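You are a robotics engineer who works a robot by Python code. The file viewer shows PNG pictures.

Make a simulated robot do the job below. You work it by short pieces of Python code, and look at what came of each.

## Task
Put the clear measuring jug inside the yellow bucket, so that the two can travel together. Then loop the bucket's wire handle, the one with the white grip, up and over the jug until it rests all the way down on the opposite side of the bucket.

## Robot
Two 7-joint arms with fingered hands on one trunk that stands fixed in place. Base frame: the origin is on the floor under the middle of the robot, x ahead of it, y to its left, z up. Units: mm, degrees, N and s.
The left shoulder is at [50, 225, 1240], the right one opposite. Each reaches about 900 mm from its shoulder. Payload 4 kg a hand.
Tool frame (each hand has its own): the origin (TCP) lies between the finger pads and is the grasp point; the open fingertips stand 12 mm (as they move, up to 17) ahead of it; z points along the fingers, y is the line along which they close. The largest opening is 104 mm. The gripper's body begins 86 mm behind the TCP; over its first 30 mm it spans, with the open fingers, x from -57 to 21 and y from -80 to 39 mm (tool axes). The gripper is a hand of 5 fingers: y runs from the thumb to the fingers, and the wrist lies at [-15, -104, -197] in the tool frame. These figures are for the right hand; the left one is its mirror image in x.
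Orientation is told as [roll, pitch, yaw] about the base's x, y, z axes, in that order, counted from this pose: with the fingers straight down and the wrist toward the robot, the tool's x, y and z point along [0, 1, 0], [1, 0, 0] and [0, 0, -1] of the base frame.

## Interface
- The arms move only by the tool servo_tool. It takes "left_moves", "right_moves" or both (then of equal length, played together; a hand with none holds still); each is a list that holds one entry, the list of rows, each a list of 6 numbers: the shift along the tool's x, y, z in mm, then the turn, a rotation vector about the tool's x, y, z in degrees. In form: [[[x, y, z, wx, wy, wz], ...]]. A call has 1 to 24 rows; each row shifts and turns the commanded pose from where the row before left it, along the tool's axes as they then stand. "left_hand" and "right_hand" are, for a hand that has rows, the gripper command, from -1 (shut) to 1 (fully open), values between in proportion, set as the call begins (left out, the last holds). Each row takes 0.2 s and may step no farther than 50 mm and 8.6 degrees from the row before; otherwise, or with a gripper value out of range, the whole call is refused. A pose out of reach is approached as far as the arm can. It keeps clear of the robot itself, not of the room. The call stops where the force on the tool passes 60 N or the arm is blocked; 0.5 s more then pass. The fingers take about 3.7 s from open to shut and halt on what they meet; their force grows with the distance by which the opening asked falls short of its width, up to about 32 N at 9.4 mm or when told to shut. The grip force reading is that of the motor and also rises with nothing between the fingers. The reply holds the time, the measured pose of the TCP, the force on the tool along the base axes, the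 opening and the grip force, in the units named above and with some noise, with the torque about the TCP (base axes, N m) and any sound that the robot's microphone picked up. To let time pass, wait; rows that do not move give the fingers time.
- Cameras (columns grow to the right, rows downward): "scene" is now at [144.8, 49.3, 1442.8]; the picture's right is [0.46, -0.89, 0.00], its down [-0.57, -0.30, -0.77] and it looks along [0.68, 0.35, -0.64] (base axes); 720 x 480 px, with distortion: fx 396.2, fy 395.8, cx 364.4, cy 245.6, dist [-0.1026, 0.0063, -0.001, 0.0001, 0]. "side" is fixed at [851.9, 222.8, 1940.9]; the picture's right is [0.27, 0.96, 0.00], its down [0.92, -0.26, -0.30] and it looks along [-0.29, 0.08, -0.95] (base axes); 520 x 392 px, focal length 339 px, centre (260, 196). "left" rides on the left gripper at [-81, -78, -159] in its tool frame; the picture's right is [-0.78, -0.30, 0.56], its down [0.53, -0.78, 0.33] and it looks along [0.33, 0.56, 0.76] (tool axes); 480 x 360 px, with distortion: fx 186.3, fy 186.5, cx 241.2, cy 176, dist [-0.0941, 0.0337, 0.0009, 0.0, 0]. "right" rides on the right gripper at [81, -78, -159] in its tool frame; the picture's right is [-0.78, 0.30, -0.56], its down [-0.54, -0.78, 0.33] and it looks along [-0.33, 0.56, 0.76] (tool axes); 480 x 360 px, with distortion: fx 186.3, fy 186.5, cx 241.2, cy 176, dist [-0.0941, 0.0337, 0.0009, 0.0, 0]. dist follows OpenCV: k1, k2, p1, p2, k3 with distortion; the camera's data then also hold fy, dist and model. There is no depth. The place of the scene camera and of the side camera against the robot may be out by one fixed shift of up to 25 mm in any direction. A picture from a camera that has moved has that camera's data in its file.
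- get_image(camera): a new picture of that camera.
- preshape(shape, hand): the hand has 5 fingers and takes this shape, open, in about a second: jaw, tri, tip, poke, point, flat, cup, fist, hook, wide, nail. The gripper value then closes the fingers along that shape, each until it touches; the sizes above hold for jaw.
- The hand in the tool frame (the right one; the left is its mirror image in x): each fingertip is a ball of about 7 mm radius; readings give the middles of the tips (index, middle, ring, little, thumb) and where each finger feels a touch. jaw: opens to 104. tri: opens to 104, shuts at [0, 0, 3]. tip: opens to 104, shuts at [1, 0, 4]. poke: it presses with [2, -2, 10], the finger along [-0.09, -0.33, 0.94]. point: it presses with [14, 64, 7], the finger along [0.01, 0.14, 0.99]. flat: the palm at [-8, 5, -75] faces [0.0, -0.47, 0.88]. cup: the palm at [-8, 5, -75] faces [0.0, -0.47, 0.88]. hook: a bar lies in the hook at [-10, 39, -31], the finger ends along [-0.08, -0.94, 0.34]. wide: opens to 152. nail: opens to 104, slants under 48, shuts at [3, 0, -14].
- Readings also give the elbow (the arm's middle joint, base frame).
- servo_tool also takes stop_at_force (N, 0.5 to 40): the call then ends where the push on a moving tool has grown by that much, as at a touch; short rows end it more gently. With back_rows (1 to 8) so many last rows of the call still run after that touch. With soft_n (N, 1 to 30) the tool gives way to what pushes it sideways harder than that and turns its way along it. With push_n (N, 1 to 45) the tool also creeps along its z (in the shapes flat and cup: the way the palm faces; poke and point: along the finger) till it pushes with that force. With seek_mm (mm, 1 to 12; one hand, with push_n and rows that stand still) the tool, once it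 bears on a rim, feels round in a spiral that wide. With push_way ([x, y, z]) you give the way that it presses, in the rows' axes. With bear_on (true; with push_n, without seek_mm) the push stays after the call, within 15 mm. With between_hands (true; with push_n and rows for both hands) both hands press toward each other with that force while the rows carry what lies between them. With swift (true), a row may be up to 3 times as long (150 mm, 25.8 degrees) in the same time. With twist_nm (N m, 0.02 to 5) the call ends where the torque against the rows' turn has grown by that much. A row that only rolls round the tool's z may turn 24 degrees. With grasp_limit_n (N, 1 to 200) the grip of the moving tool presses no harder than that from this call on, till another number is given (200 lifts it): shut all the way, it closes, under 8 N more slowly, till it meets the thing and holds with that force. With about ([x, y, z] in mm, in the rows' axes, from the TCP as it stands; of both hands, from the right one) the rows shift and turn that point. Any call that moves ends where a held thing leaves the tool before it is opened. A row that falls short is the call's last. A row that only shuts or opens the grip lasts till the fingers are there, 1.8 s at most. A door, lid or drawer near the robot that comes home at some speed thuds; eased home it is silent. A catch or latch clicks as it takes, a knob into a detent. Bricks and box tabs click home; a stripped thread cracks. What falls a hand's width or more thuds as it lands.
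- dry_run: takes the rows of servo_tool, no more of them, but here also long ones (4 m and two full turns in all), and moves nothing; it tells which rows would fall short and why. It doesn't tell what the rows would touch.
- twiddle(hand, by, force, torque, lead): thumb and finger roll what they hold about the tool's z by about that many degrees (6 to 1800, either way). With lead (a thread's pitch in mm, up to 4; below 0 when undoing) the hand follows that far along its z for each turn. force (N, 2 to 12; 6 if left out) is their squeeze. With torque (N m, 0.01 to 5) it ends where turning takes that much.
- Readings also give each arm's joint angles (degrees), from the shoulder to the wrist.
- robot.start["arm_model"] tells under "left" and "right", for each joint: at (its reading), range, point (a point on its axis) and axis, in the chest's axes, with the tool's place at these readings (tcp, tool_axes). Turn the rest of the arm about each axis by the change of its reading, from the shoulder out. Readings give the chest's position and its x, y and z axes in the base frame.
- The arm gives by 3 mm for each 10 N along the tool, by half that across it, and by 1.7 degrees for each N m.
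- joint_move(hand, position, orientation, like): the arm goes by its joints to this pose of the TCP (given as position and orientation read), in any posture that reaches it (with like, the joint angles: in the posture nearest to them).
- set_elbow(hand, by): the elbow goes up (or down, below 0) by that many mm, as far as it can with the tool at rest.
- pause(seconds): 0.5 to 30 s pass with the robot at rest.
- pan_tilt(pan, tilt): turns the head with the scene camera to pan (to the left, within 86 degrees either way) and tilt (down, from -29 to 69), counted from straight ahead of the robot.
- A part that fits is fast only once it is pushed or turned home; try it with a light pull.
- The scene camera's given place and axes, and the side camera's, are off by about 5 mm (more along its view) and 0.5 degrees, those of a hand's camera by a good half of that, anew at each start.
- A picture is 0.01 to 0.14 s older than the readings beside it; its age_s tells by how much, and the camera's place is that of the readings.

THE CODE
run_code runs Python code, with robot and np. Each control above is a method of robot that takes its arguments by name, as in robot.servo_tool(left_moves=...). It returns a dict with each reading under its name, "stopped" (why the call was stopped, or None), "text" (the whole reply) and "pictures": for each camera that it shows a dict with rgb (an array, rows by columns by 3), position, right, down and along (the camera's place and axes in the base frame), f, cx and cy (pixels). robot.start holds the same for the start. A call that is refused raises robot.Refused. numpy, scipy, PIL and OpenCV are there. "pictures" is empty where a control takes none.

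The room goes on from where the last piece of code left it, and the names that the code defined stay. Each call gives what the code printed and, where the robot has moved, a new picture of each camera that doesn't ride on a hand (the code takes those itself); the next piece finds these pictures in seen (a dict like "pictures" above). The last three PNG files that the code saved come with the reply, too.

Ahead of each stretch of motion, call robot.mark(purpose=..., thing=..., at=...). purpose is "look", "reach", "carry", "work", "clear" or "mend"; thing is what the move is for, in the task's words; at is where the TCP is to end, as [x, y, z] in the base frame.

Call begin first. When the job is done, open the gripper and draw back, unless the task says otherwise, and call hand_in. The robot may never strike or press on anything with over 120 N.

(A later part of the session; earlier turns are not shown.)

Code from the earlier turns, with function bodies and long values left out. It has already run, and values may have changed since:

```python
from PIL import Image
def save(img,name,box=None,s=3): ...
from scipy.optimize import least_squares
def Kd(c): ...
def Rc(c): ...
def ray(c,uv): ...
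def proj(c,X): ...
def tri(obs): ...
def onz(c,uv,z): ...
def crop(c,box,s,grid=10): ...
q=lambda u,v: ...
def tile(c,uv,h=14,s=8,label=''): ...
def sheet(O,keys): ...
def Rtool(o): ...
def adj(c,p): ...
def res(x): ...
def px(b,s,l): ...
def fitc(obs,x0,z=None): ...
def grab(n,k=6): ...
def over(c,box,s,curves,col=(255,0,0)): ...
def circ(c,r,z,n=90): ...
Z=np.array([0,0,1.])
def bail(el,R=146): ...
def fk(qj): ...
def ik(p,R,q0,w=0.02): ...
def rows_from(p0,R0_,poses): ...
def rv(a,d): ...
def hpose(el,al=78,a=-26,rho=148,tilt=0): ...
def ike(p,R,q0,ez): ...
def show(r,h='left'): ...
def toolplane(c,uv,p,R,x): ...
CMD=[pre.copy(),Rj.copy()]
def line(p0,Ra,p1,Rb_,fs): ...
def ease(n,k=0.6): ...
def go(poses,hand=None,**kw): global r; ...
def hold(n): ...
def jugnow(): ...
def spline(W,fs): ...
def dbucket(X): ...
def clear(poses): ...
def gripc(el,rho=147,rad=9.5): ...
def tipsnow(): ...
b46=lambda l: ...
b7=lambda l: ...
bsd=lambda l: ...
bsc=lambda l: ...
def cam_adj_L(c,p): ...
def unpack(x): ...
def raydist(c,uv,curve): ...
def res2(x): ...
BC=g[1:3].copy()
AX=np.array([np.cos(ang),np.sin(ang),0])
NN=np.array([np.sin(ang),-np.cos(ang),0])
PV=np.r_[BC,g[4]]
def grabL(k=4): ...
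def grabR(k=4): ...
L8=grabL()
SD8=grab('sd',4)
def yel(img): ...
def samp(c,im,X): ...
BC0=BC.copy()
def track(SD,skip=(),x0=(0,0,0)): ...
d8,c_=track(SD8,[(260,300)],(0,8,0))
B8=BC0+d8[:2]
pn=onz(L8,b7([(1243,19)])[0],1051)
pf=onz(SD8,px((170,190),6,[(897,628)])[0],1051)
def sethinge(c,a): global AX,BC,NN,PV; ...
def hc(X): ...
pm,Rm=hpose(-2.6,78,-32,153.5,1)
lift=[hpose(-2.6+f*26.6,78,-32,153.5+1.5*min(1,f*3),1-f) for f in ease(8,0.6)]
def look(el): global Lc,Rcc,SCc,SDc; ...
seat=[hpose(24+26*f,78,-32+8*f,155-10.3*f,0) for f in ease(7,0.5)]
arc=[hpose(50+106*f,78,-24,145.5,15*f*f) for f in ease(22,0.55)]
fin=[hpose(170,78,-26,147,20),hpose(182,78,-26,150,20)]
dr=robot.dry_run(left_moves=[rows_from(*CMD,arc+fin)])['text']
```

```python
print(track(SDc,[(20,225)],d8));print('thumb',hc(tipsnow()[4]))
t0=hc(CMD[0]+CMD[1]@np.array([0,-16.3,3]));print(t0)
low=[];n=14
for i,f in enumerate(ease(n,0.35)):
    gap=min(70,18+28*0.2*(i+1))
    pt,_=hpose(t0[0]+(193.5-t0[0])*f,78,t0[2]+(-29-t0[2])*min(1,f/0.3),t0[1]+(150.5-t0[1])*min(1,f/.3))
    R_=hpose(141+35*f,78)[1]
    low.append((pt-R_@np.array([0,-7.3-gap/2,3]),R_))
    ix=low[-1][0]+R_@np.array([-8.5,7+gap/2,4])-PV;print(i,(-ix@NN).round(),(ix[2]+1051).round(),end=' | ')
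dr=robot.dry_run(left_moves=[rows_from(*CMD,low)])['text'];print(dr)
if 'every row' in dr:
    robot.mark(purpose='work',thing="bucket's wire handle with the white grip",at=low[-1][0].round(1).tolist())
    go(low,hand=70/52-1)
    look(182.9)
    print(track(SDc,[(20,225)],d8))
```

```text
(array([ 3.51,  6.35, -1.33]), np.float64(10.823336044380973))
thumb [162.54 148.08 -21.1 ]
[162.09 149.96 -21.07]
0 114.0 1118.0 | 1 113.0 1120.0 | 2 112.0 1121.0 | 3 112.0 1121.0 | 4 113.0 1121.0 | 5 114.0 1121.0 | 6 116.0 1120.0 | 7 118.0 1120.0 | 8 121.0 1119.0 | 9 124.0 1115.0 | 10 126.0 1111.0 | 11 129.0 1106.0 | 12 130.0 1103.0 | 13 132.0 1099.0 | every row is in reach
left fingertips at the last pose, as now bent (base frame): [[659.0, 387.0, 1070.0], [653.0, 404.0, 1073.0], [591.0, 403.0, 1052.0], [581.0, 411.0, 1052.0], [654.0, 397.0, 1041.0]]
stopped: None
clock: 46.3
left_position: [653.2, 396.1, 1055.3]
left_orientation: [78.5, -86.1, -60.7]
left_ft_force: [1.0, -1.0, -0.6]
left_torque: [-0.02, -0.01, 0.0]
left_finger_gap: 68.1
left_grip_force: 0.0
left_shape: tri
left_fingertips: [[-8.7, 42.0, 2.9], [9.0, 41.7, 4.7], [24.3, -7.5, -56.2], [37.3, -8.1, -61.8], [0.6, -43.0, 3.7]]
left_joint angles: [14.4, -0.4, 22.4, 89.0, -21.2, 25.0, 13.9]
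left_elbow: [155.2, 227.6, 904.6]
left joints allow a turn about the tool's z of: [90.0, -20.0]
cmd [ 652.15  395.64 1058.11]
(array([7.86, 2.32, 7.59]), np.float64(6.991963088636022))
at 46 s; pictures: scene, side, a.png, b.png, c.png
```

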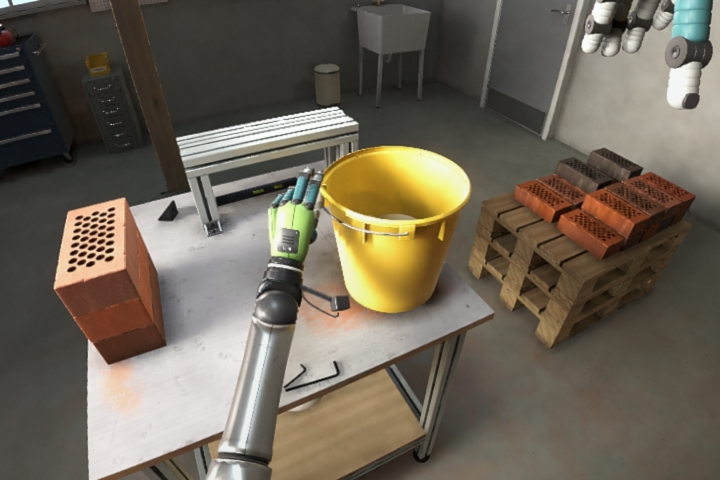

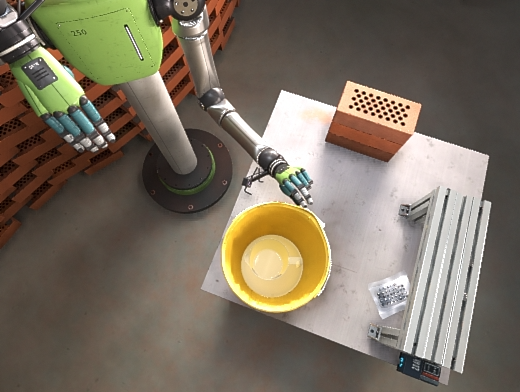

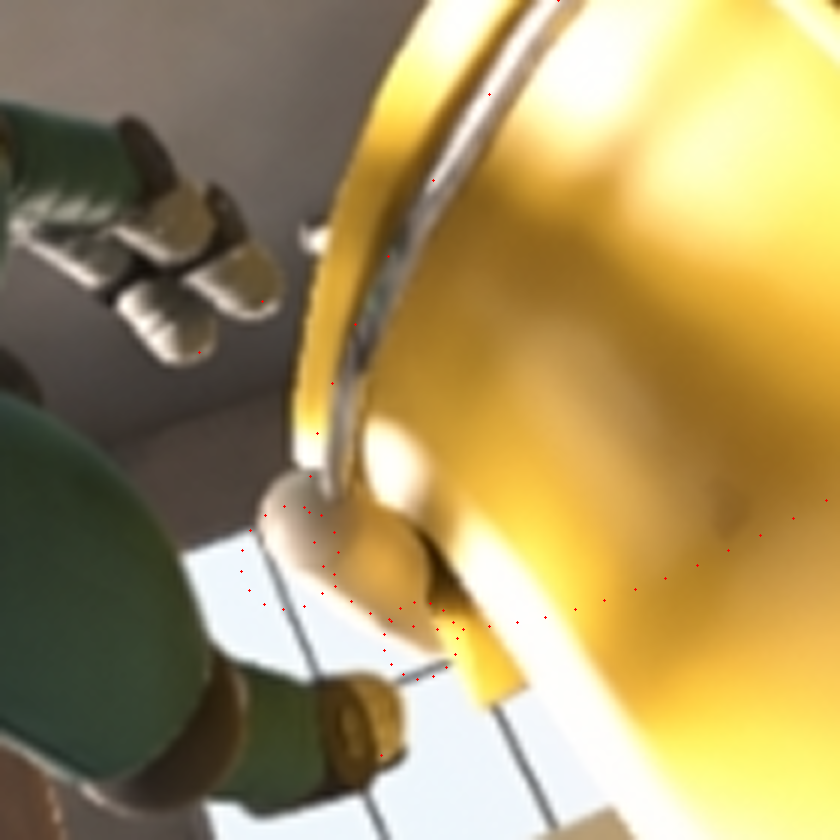

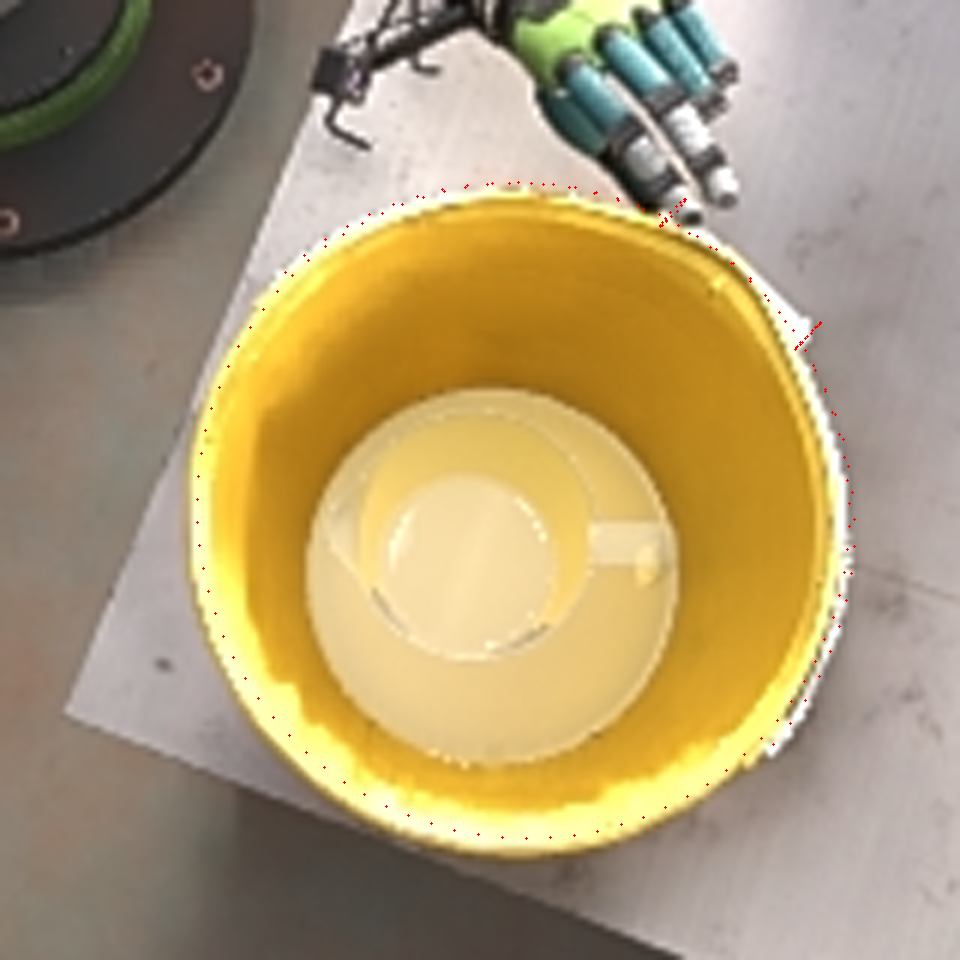

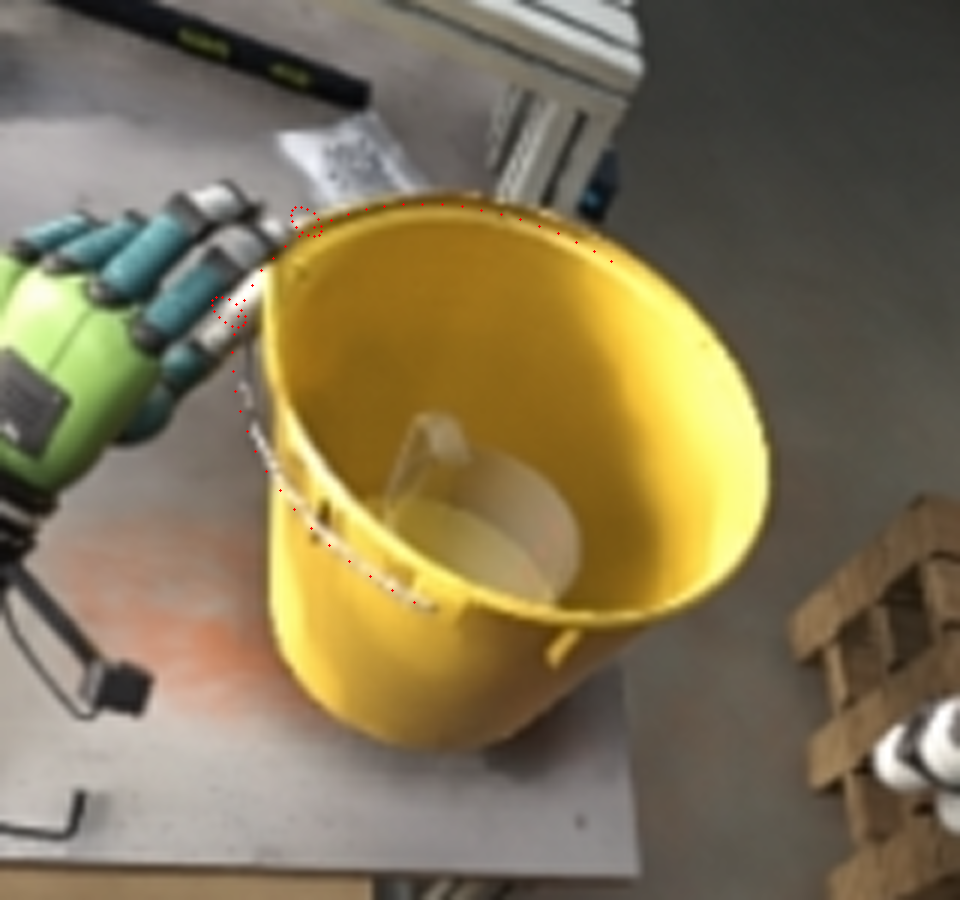

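```python
Lc=grabL(6);SCc=grab('sc',6);SDc=grab('sd',6);Rcc=grabR(6)
save(Lc['rgb'],'a.png',None,3);save(SCc['rgb'],'b.png',(305,135,495,260),7);save(SDc['rgb'],'c.png',(208,190,340,322),8)
```

```text
at 46 s; pictures: a.png, b.png, c.png
```

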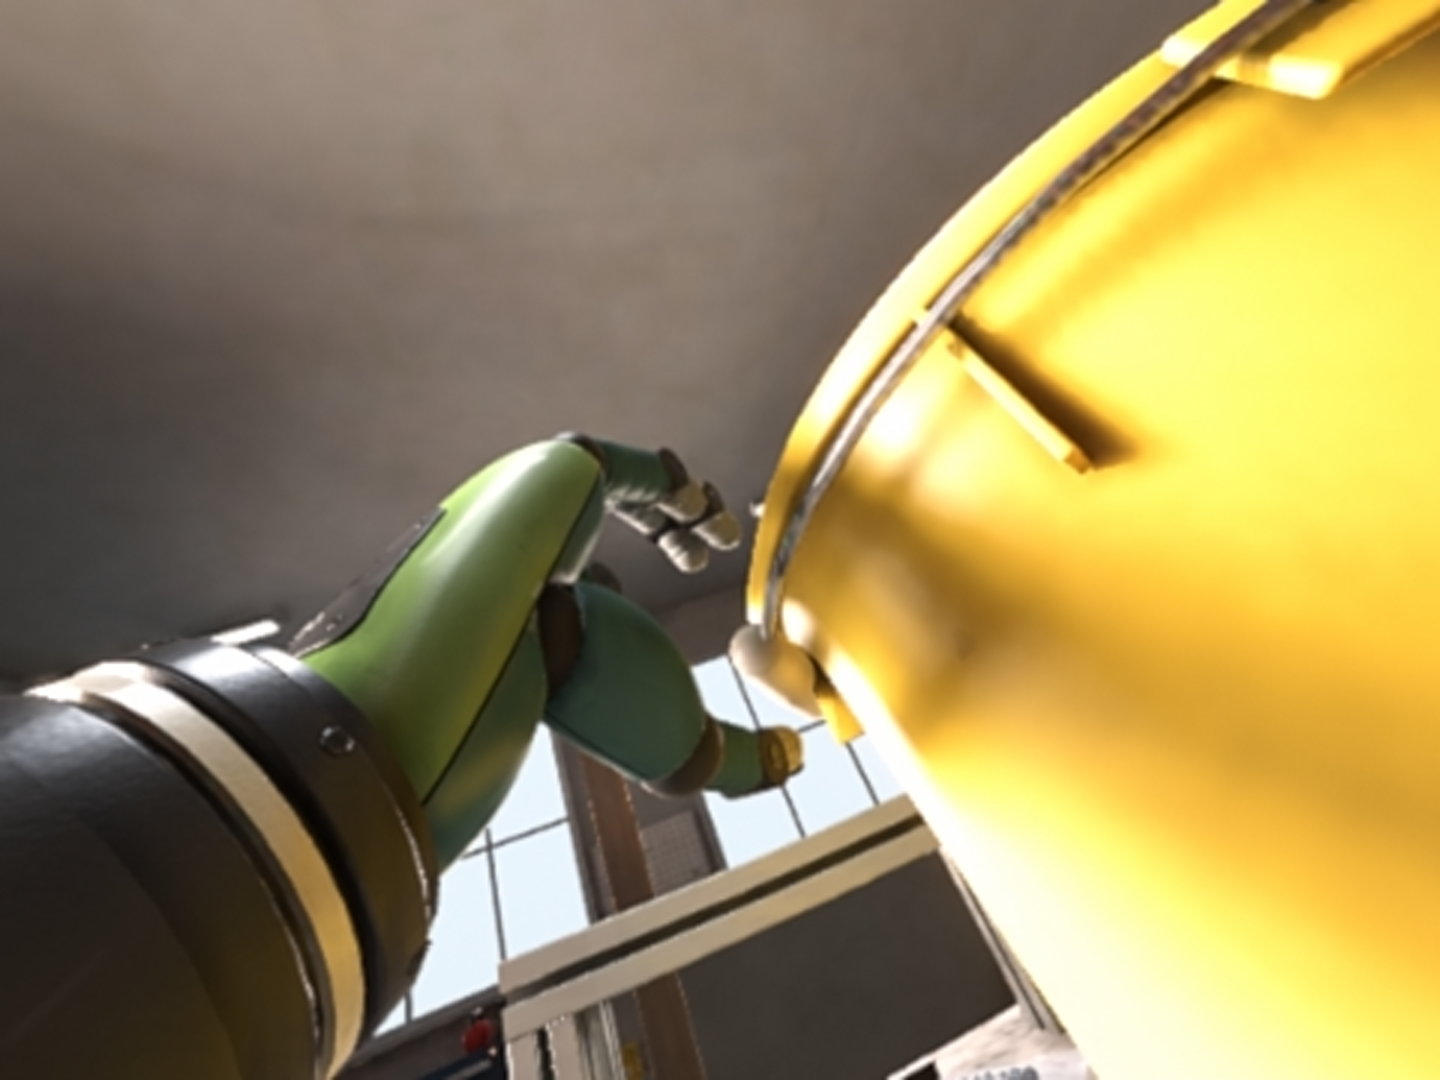

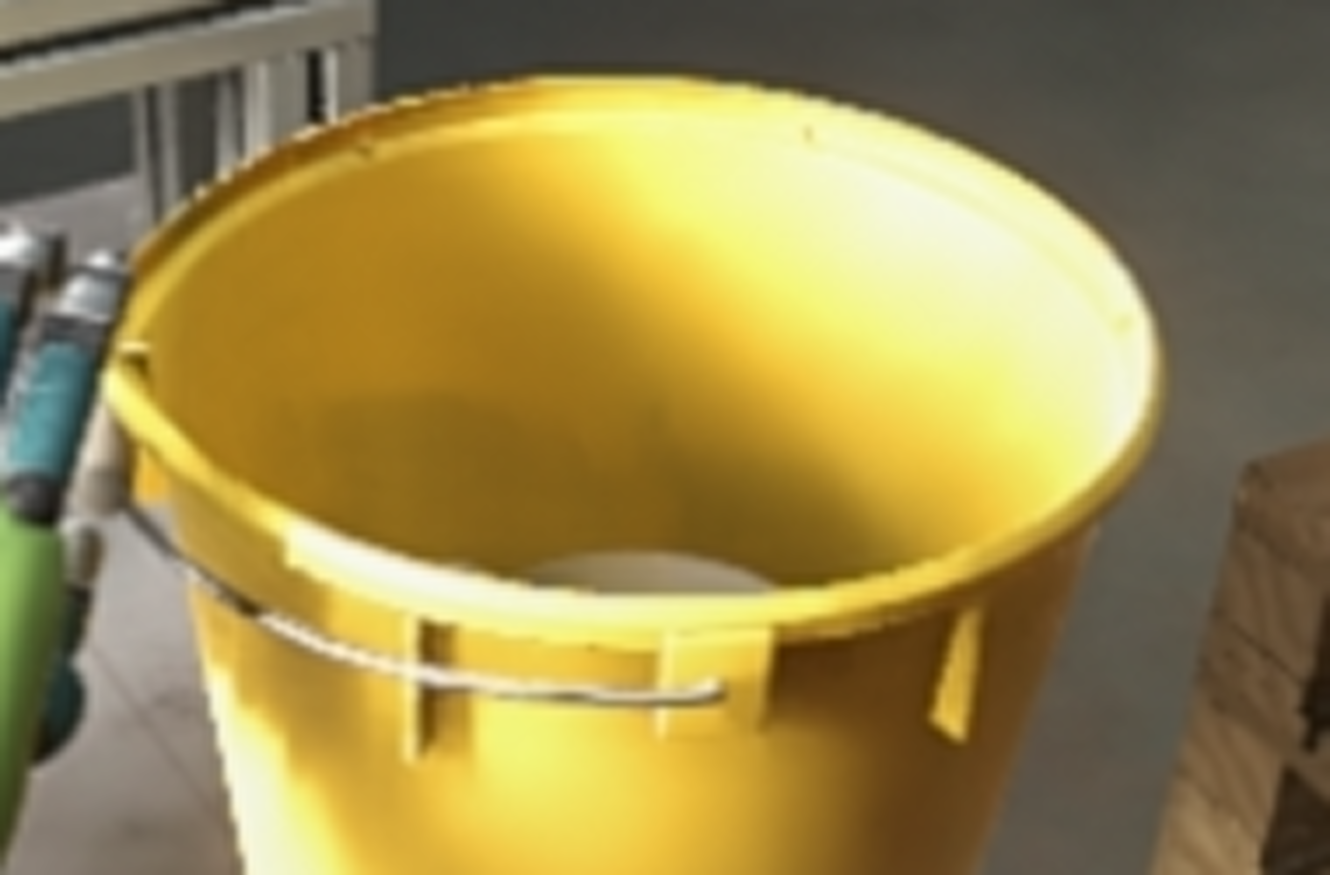

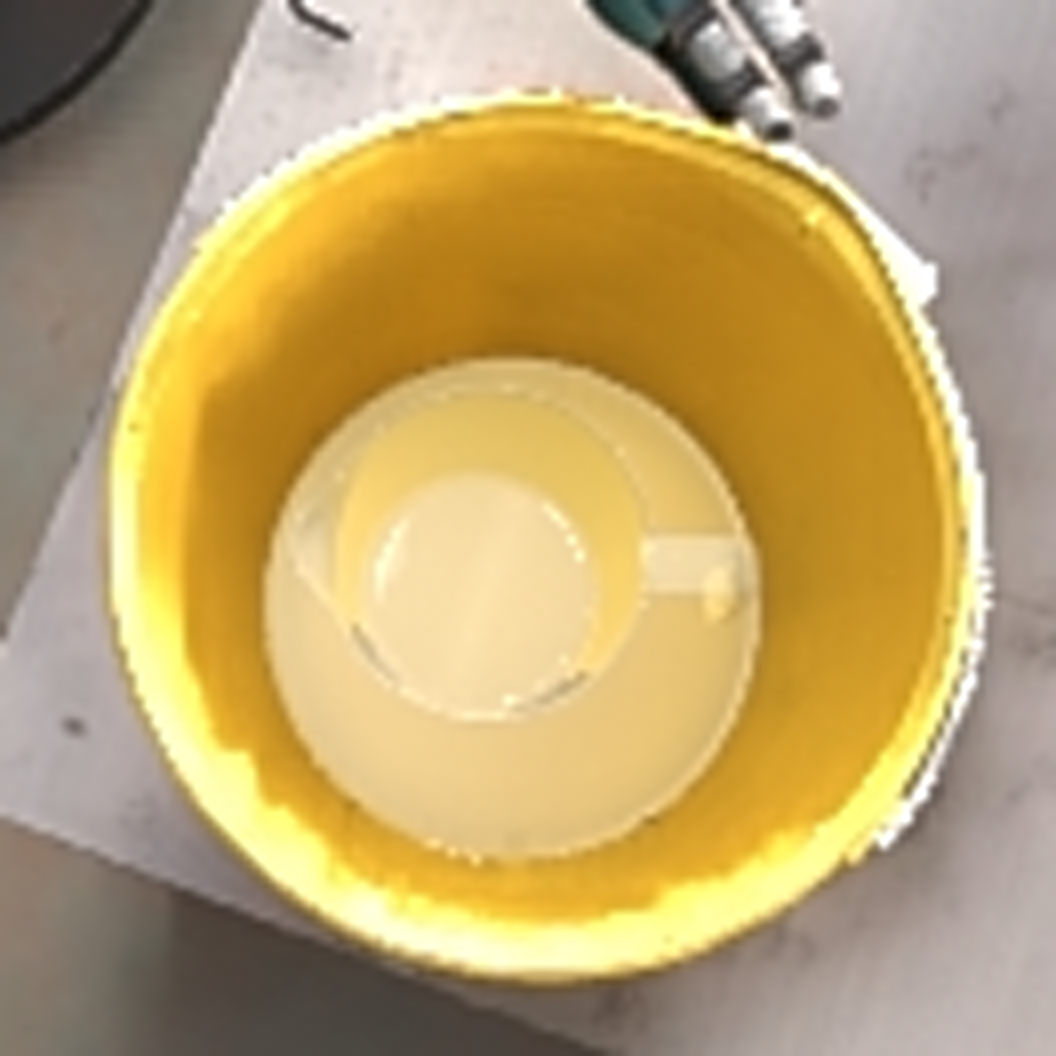

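```python
W2=[(Lc,b7([(1270,18),(1150,108),(1040,207),(945,305),(865,412),(805,510),(775,590)])),(SCc,bsc([(600,699),(470,683),(350,654),(250,610),(160,545)]))]
def rs(x,useL=True):
    a=np.radians(x[2]);ax=np.array([np.cos(a),np.sin(a),0]);nn=np.array([np.sin(a),-np.cos(a),0]);pv=np.array([x[0],x[1],1051.]);rr=np.cos(np.radians(x[3]))*nn+np.sin(np.radians(x[3]))*Z
    t=np.linspace(0,np.pi,80)[:,None];w=pv+145.9*np.cos(t)*ax+145.5*np.sin(t)*rr
    o=[raydist(c,uv,w) for c,l in (W2 if useL else W2[1:]) for uv in l]
    Pp=[(SCc,bsc([(718,691)])[0],pv-145.9*ax),(SDc,bsd([(882,840)])[0],pv+145.9*ax),(SCc,bsc([(100,492)])[0],pv+144*rr-41*ax),(SDc,bsd([(513,610)])[0],np.r_[x[:2],808])]
    if useL: Pp.append((Lc,b7([(756,650)])[0],pv+144*rr-41*ax))
    for c,uv,X in Pp: o+=list((proj(c,X)[0]-uv)*1.5)
    return o
for u in (True,False):
    s=least_squares(rs,[757,283,31,182.],args=(u,));print(s.x,s.cost)
print('moved',s.x[:2]-BC0)
print('grip near end',tri([(SCc,bsc([(100,492)])[0]),(Lc,b7([(756,650)])[0])]))
print(tipsnow()[[0,1,4]])
```

```text
[753.82 281.34  31.24 182.05] 8.974956074376273
[755.83 281.82  31.26 183.08] 2.76828492747898
moved [5.6  3.28]
grip near end (array([ 643.52,  382.9 , 1045.14]), [array([-0.,  0.]), array([-0.,  0.])])
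[[ 660.01  386.23 1096.58]
 [ 656.32  403.62 1097.44]
 [ 655.11  400.35 1012.39]]
at 46 s; pictures: none, as the robot has not moved
```

```python
p0=CMD[0].copy()
W=[p0,p0-35*AX-16*NN,p0-75*AX-32*NN+12*Z,p0-115*AX-45*NN+55*Z]
fs=ease(9,0.6);Re=hpose(155,78)[1]
out=[(p,R) for p,(_,R) in zip(spline(W,fs),line(*CMD,W[-1],Re,fs**2))]
dr=robot.dry_run(left_moves=[rows_from(*CMD,out)])['text'];print(dr)
if 'every row' in dr:
    robot.mark(purpose='clear',thing="bucket's wire handle with the white grip",at=W[-1].round(1).tolist())
    go(out,hand=1)
    save(grab('sc',4)['rgb'],'a.png',(270,120,500,330),5);save(grab('sd',4)['rgb'],'b.png',(190,140,360,330),5);save(grabR()['rgb'],'c.png',(95,40,255,190),6)
```

```text
every row is in reach
left fingertips at the last pose, as now bent (base frame): [[544.0, 356.0, 1146.0], [540.0, 372.0, 1153.0], [469.0, 384.0, 1121.0], [460.0, 393.0, 1125.0], [524.0, 394.0, 1073.0]]
stopped: None
clock: 48.4
left_position: [527.4, 377.6, 1110.2]
left_orientation: [78.5, -65.2, -60.9]
left_ft_force: [-0.1, 0.1, -0.4]
left_torque: [0.03, 0.02, 0.01]
left_finger_gap: 103.8
left_grip_force: 0.0
left_shape: tri
left_fingertips: [[-8.9, 58.8, 3.6], [8.9, 59.2, 3.5], [24.3, -7.5, -56.2], [37.3, -8.1, -61.8], [0.1, -59.4, 2.1]]
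left_joint angles: [-9.4, 17.0, 16.8, 122.5, -24.2, 3.2, 18.6]
left_elbow: [14.0, 333.9, 907.0]
left joints allow a turn about the tool's z of: [70.0, -30.0]
cmd [ 529.99  377.54 1113.11]
at 48 s; pictures: scene, side, a.png, b.png, c.png
```

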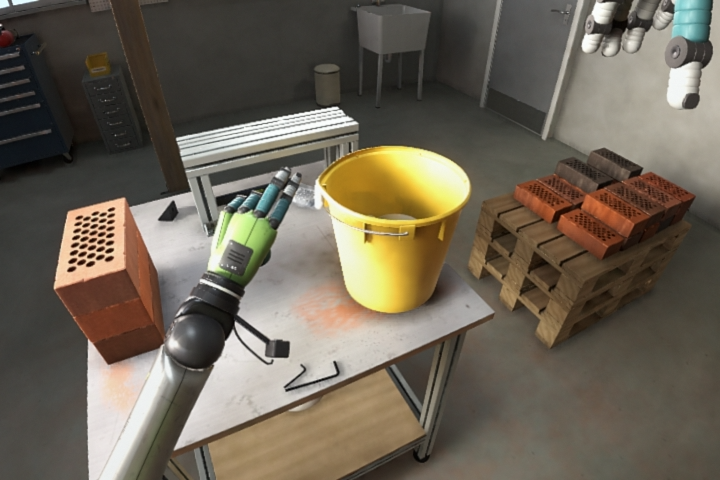

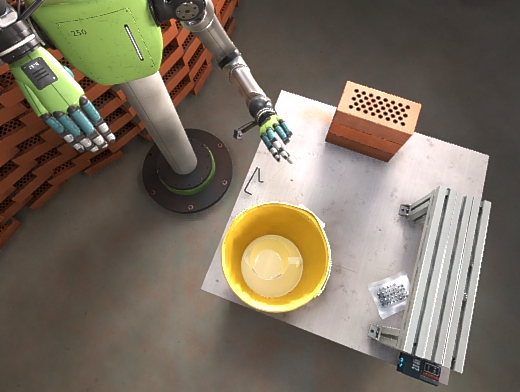

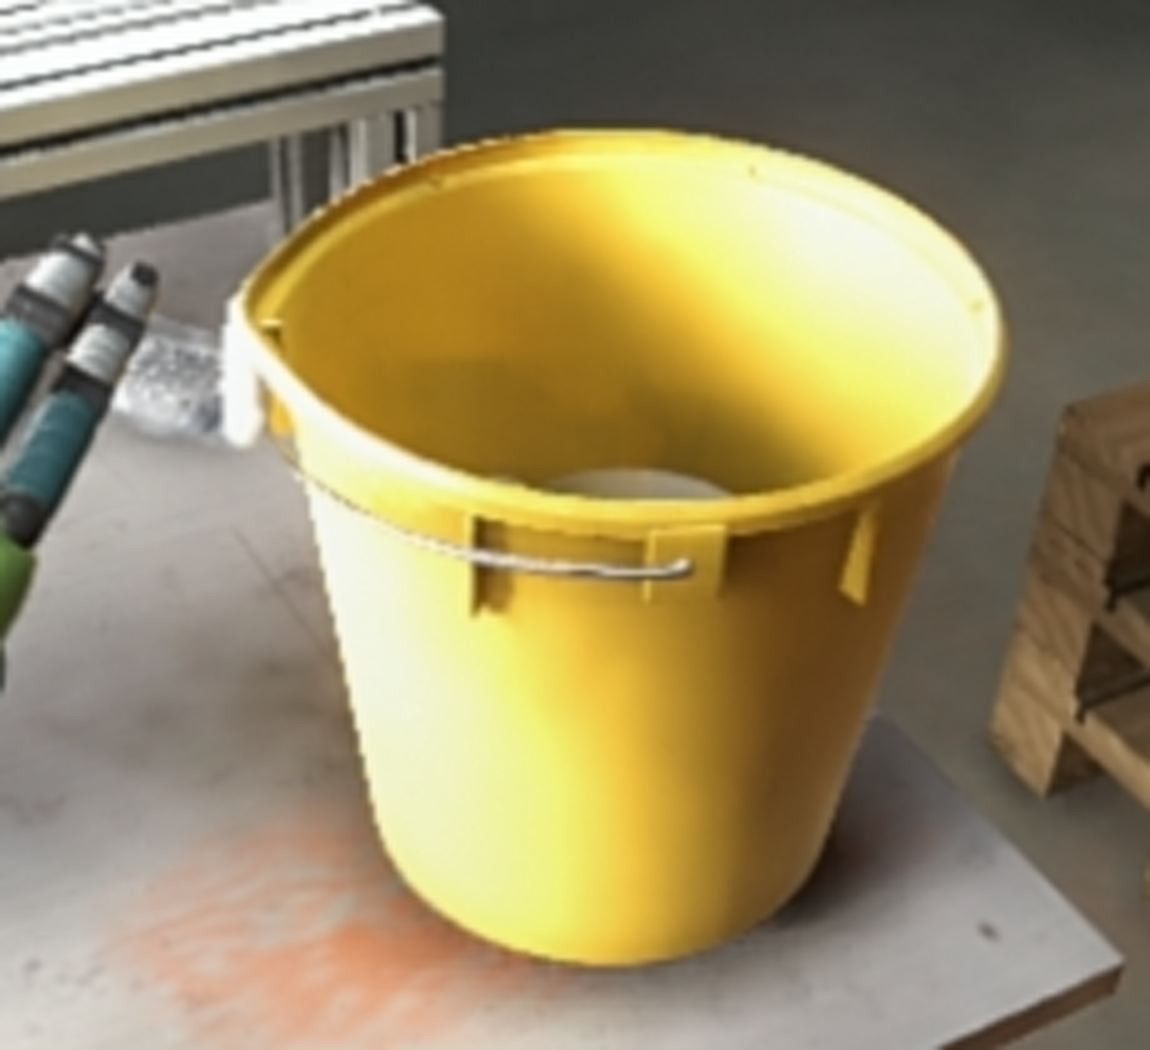

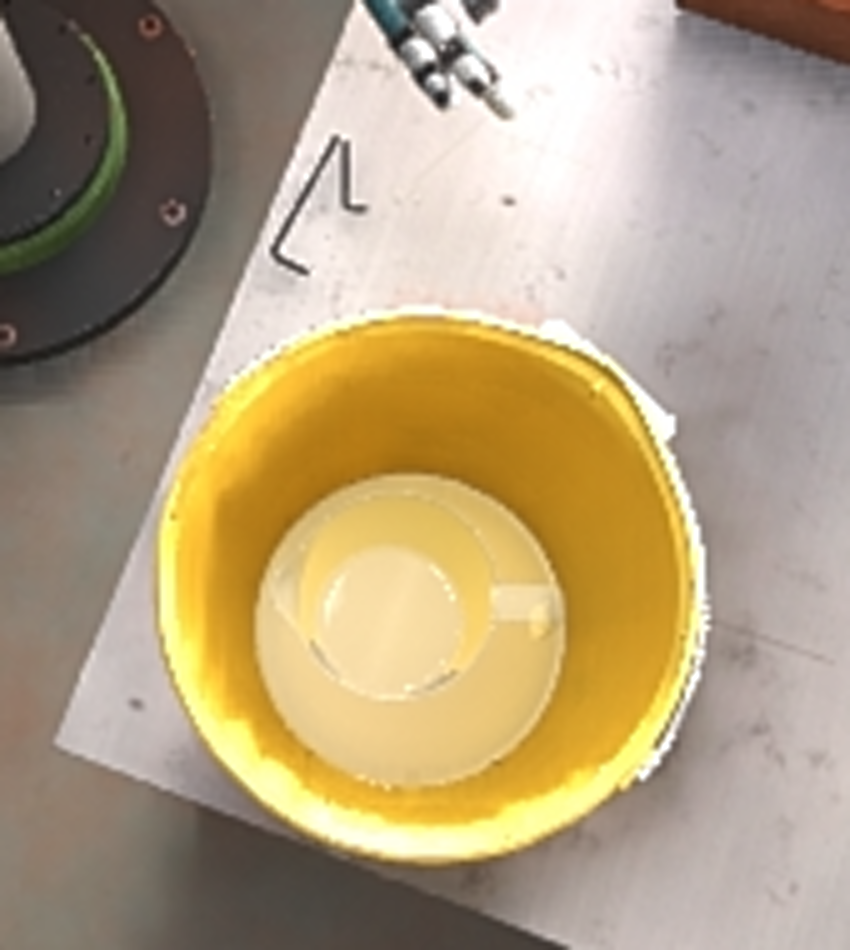

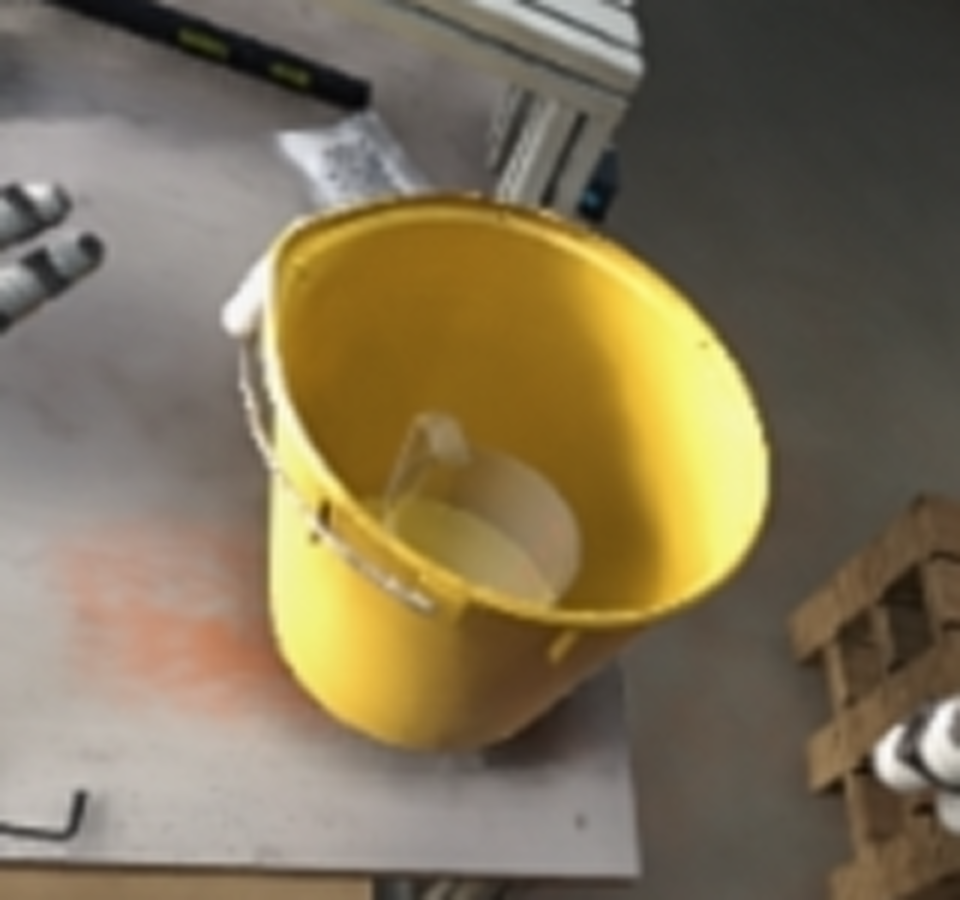

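Request:
hand_in()

```text
Handed in.
```

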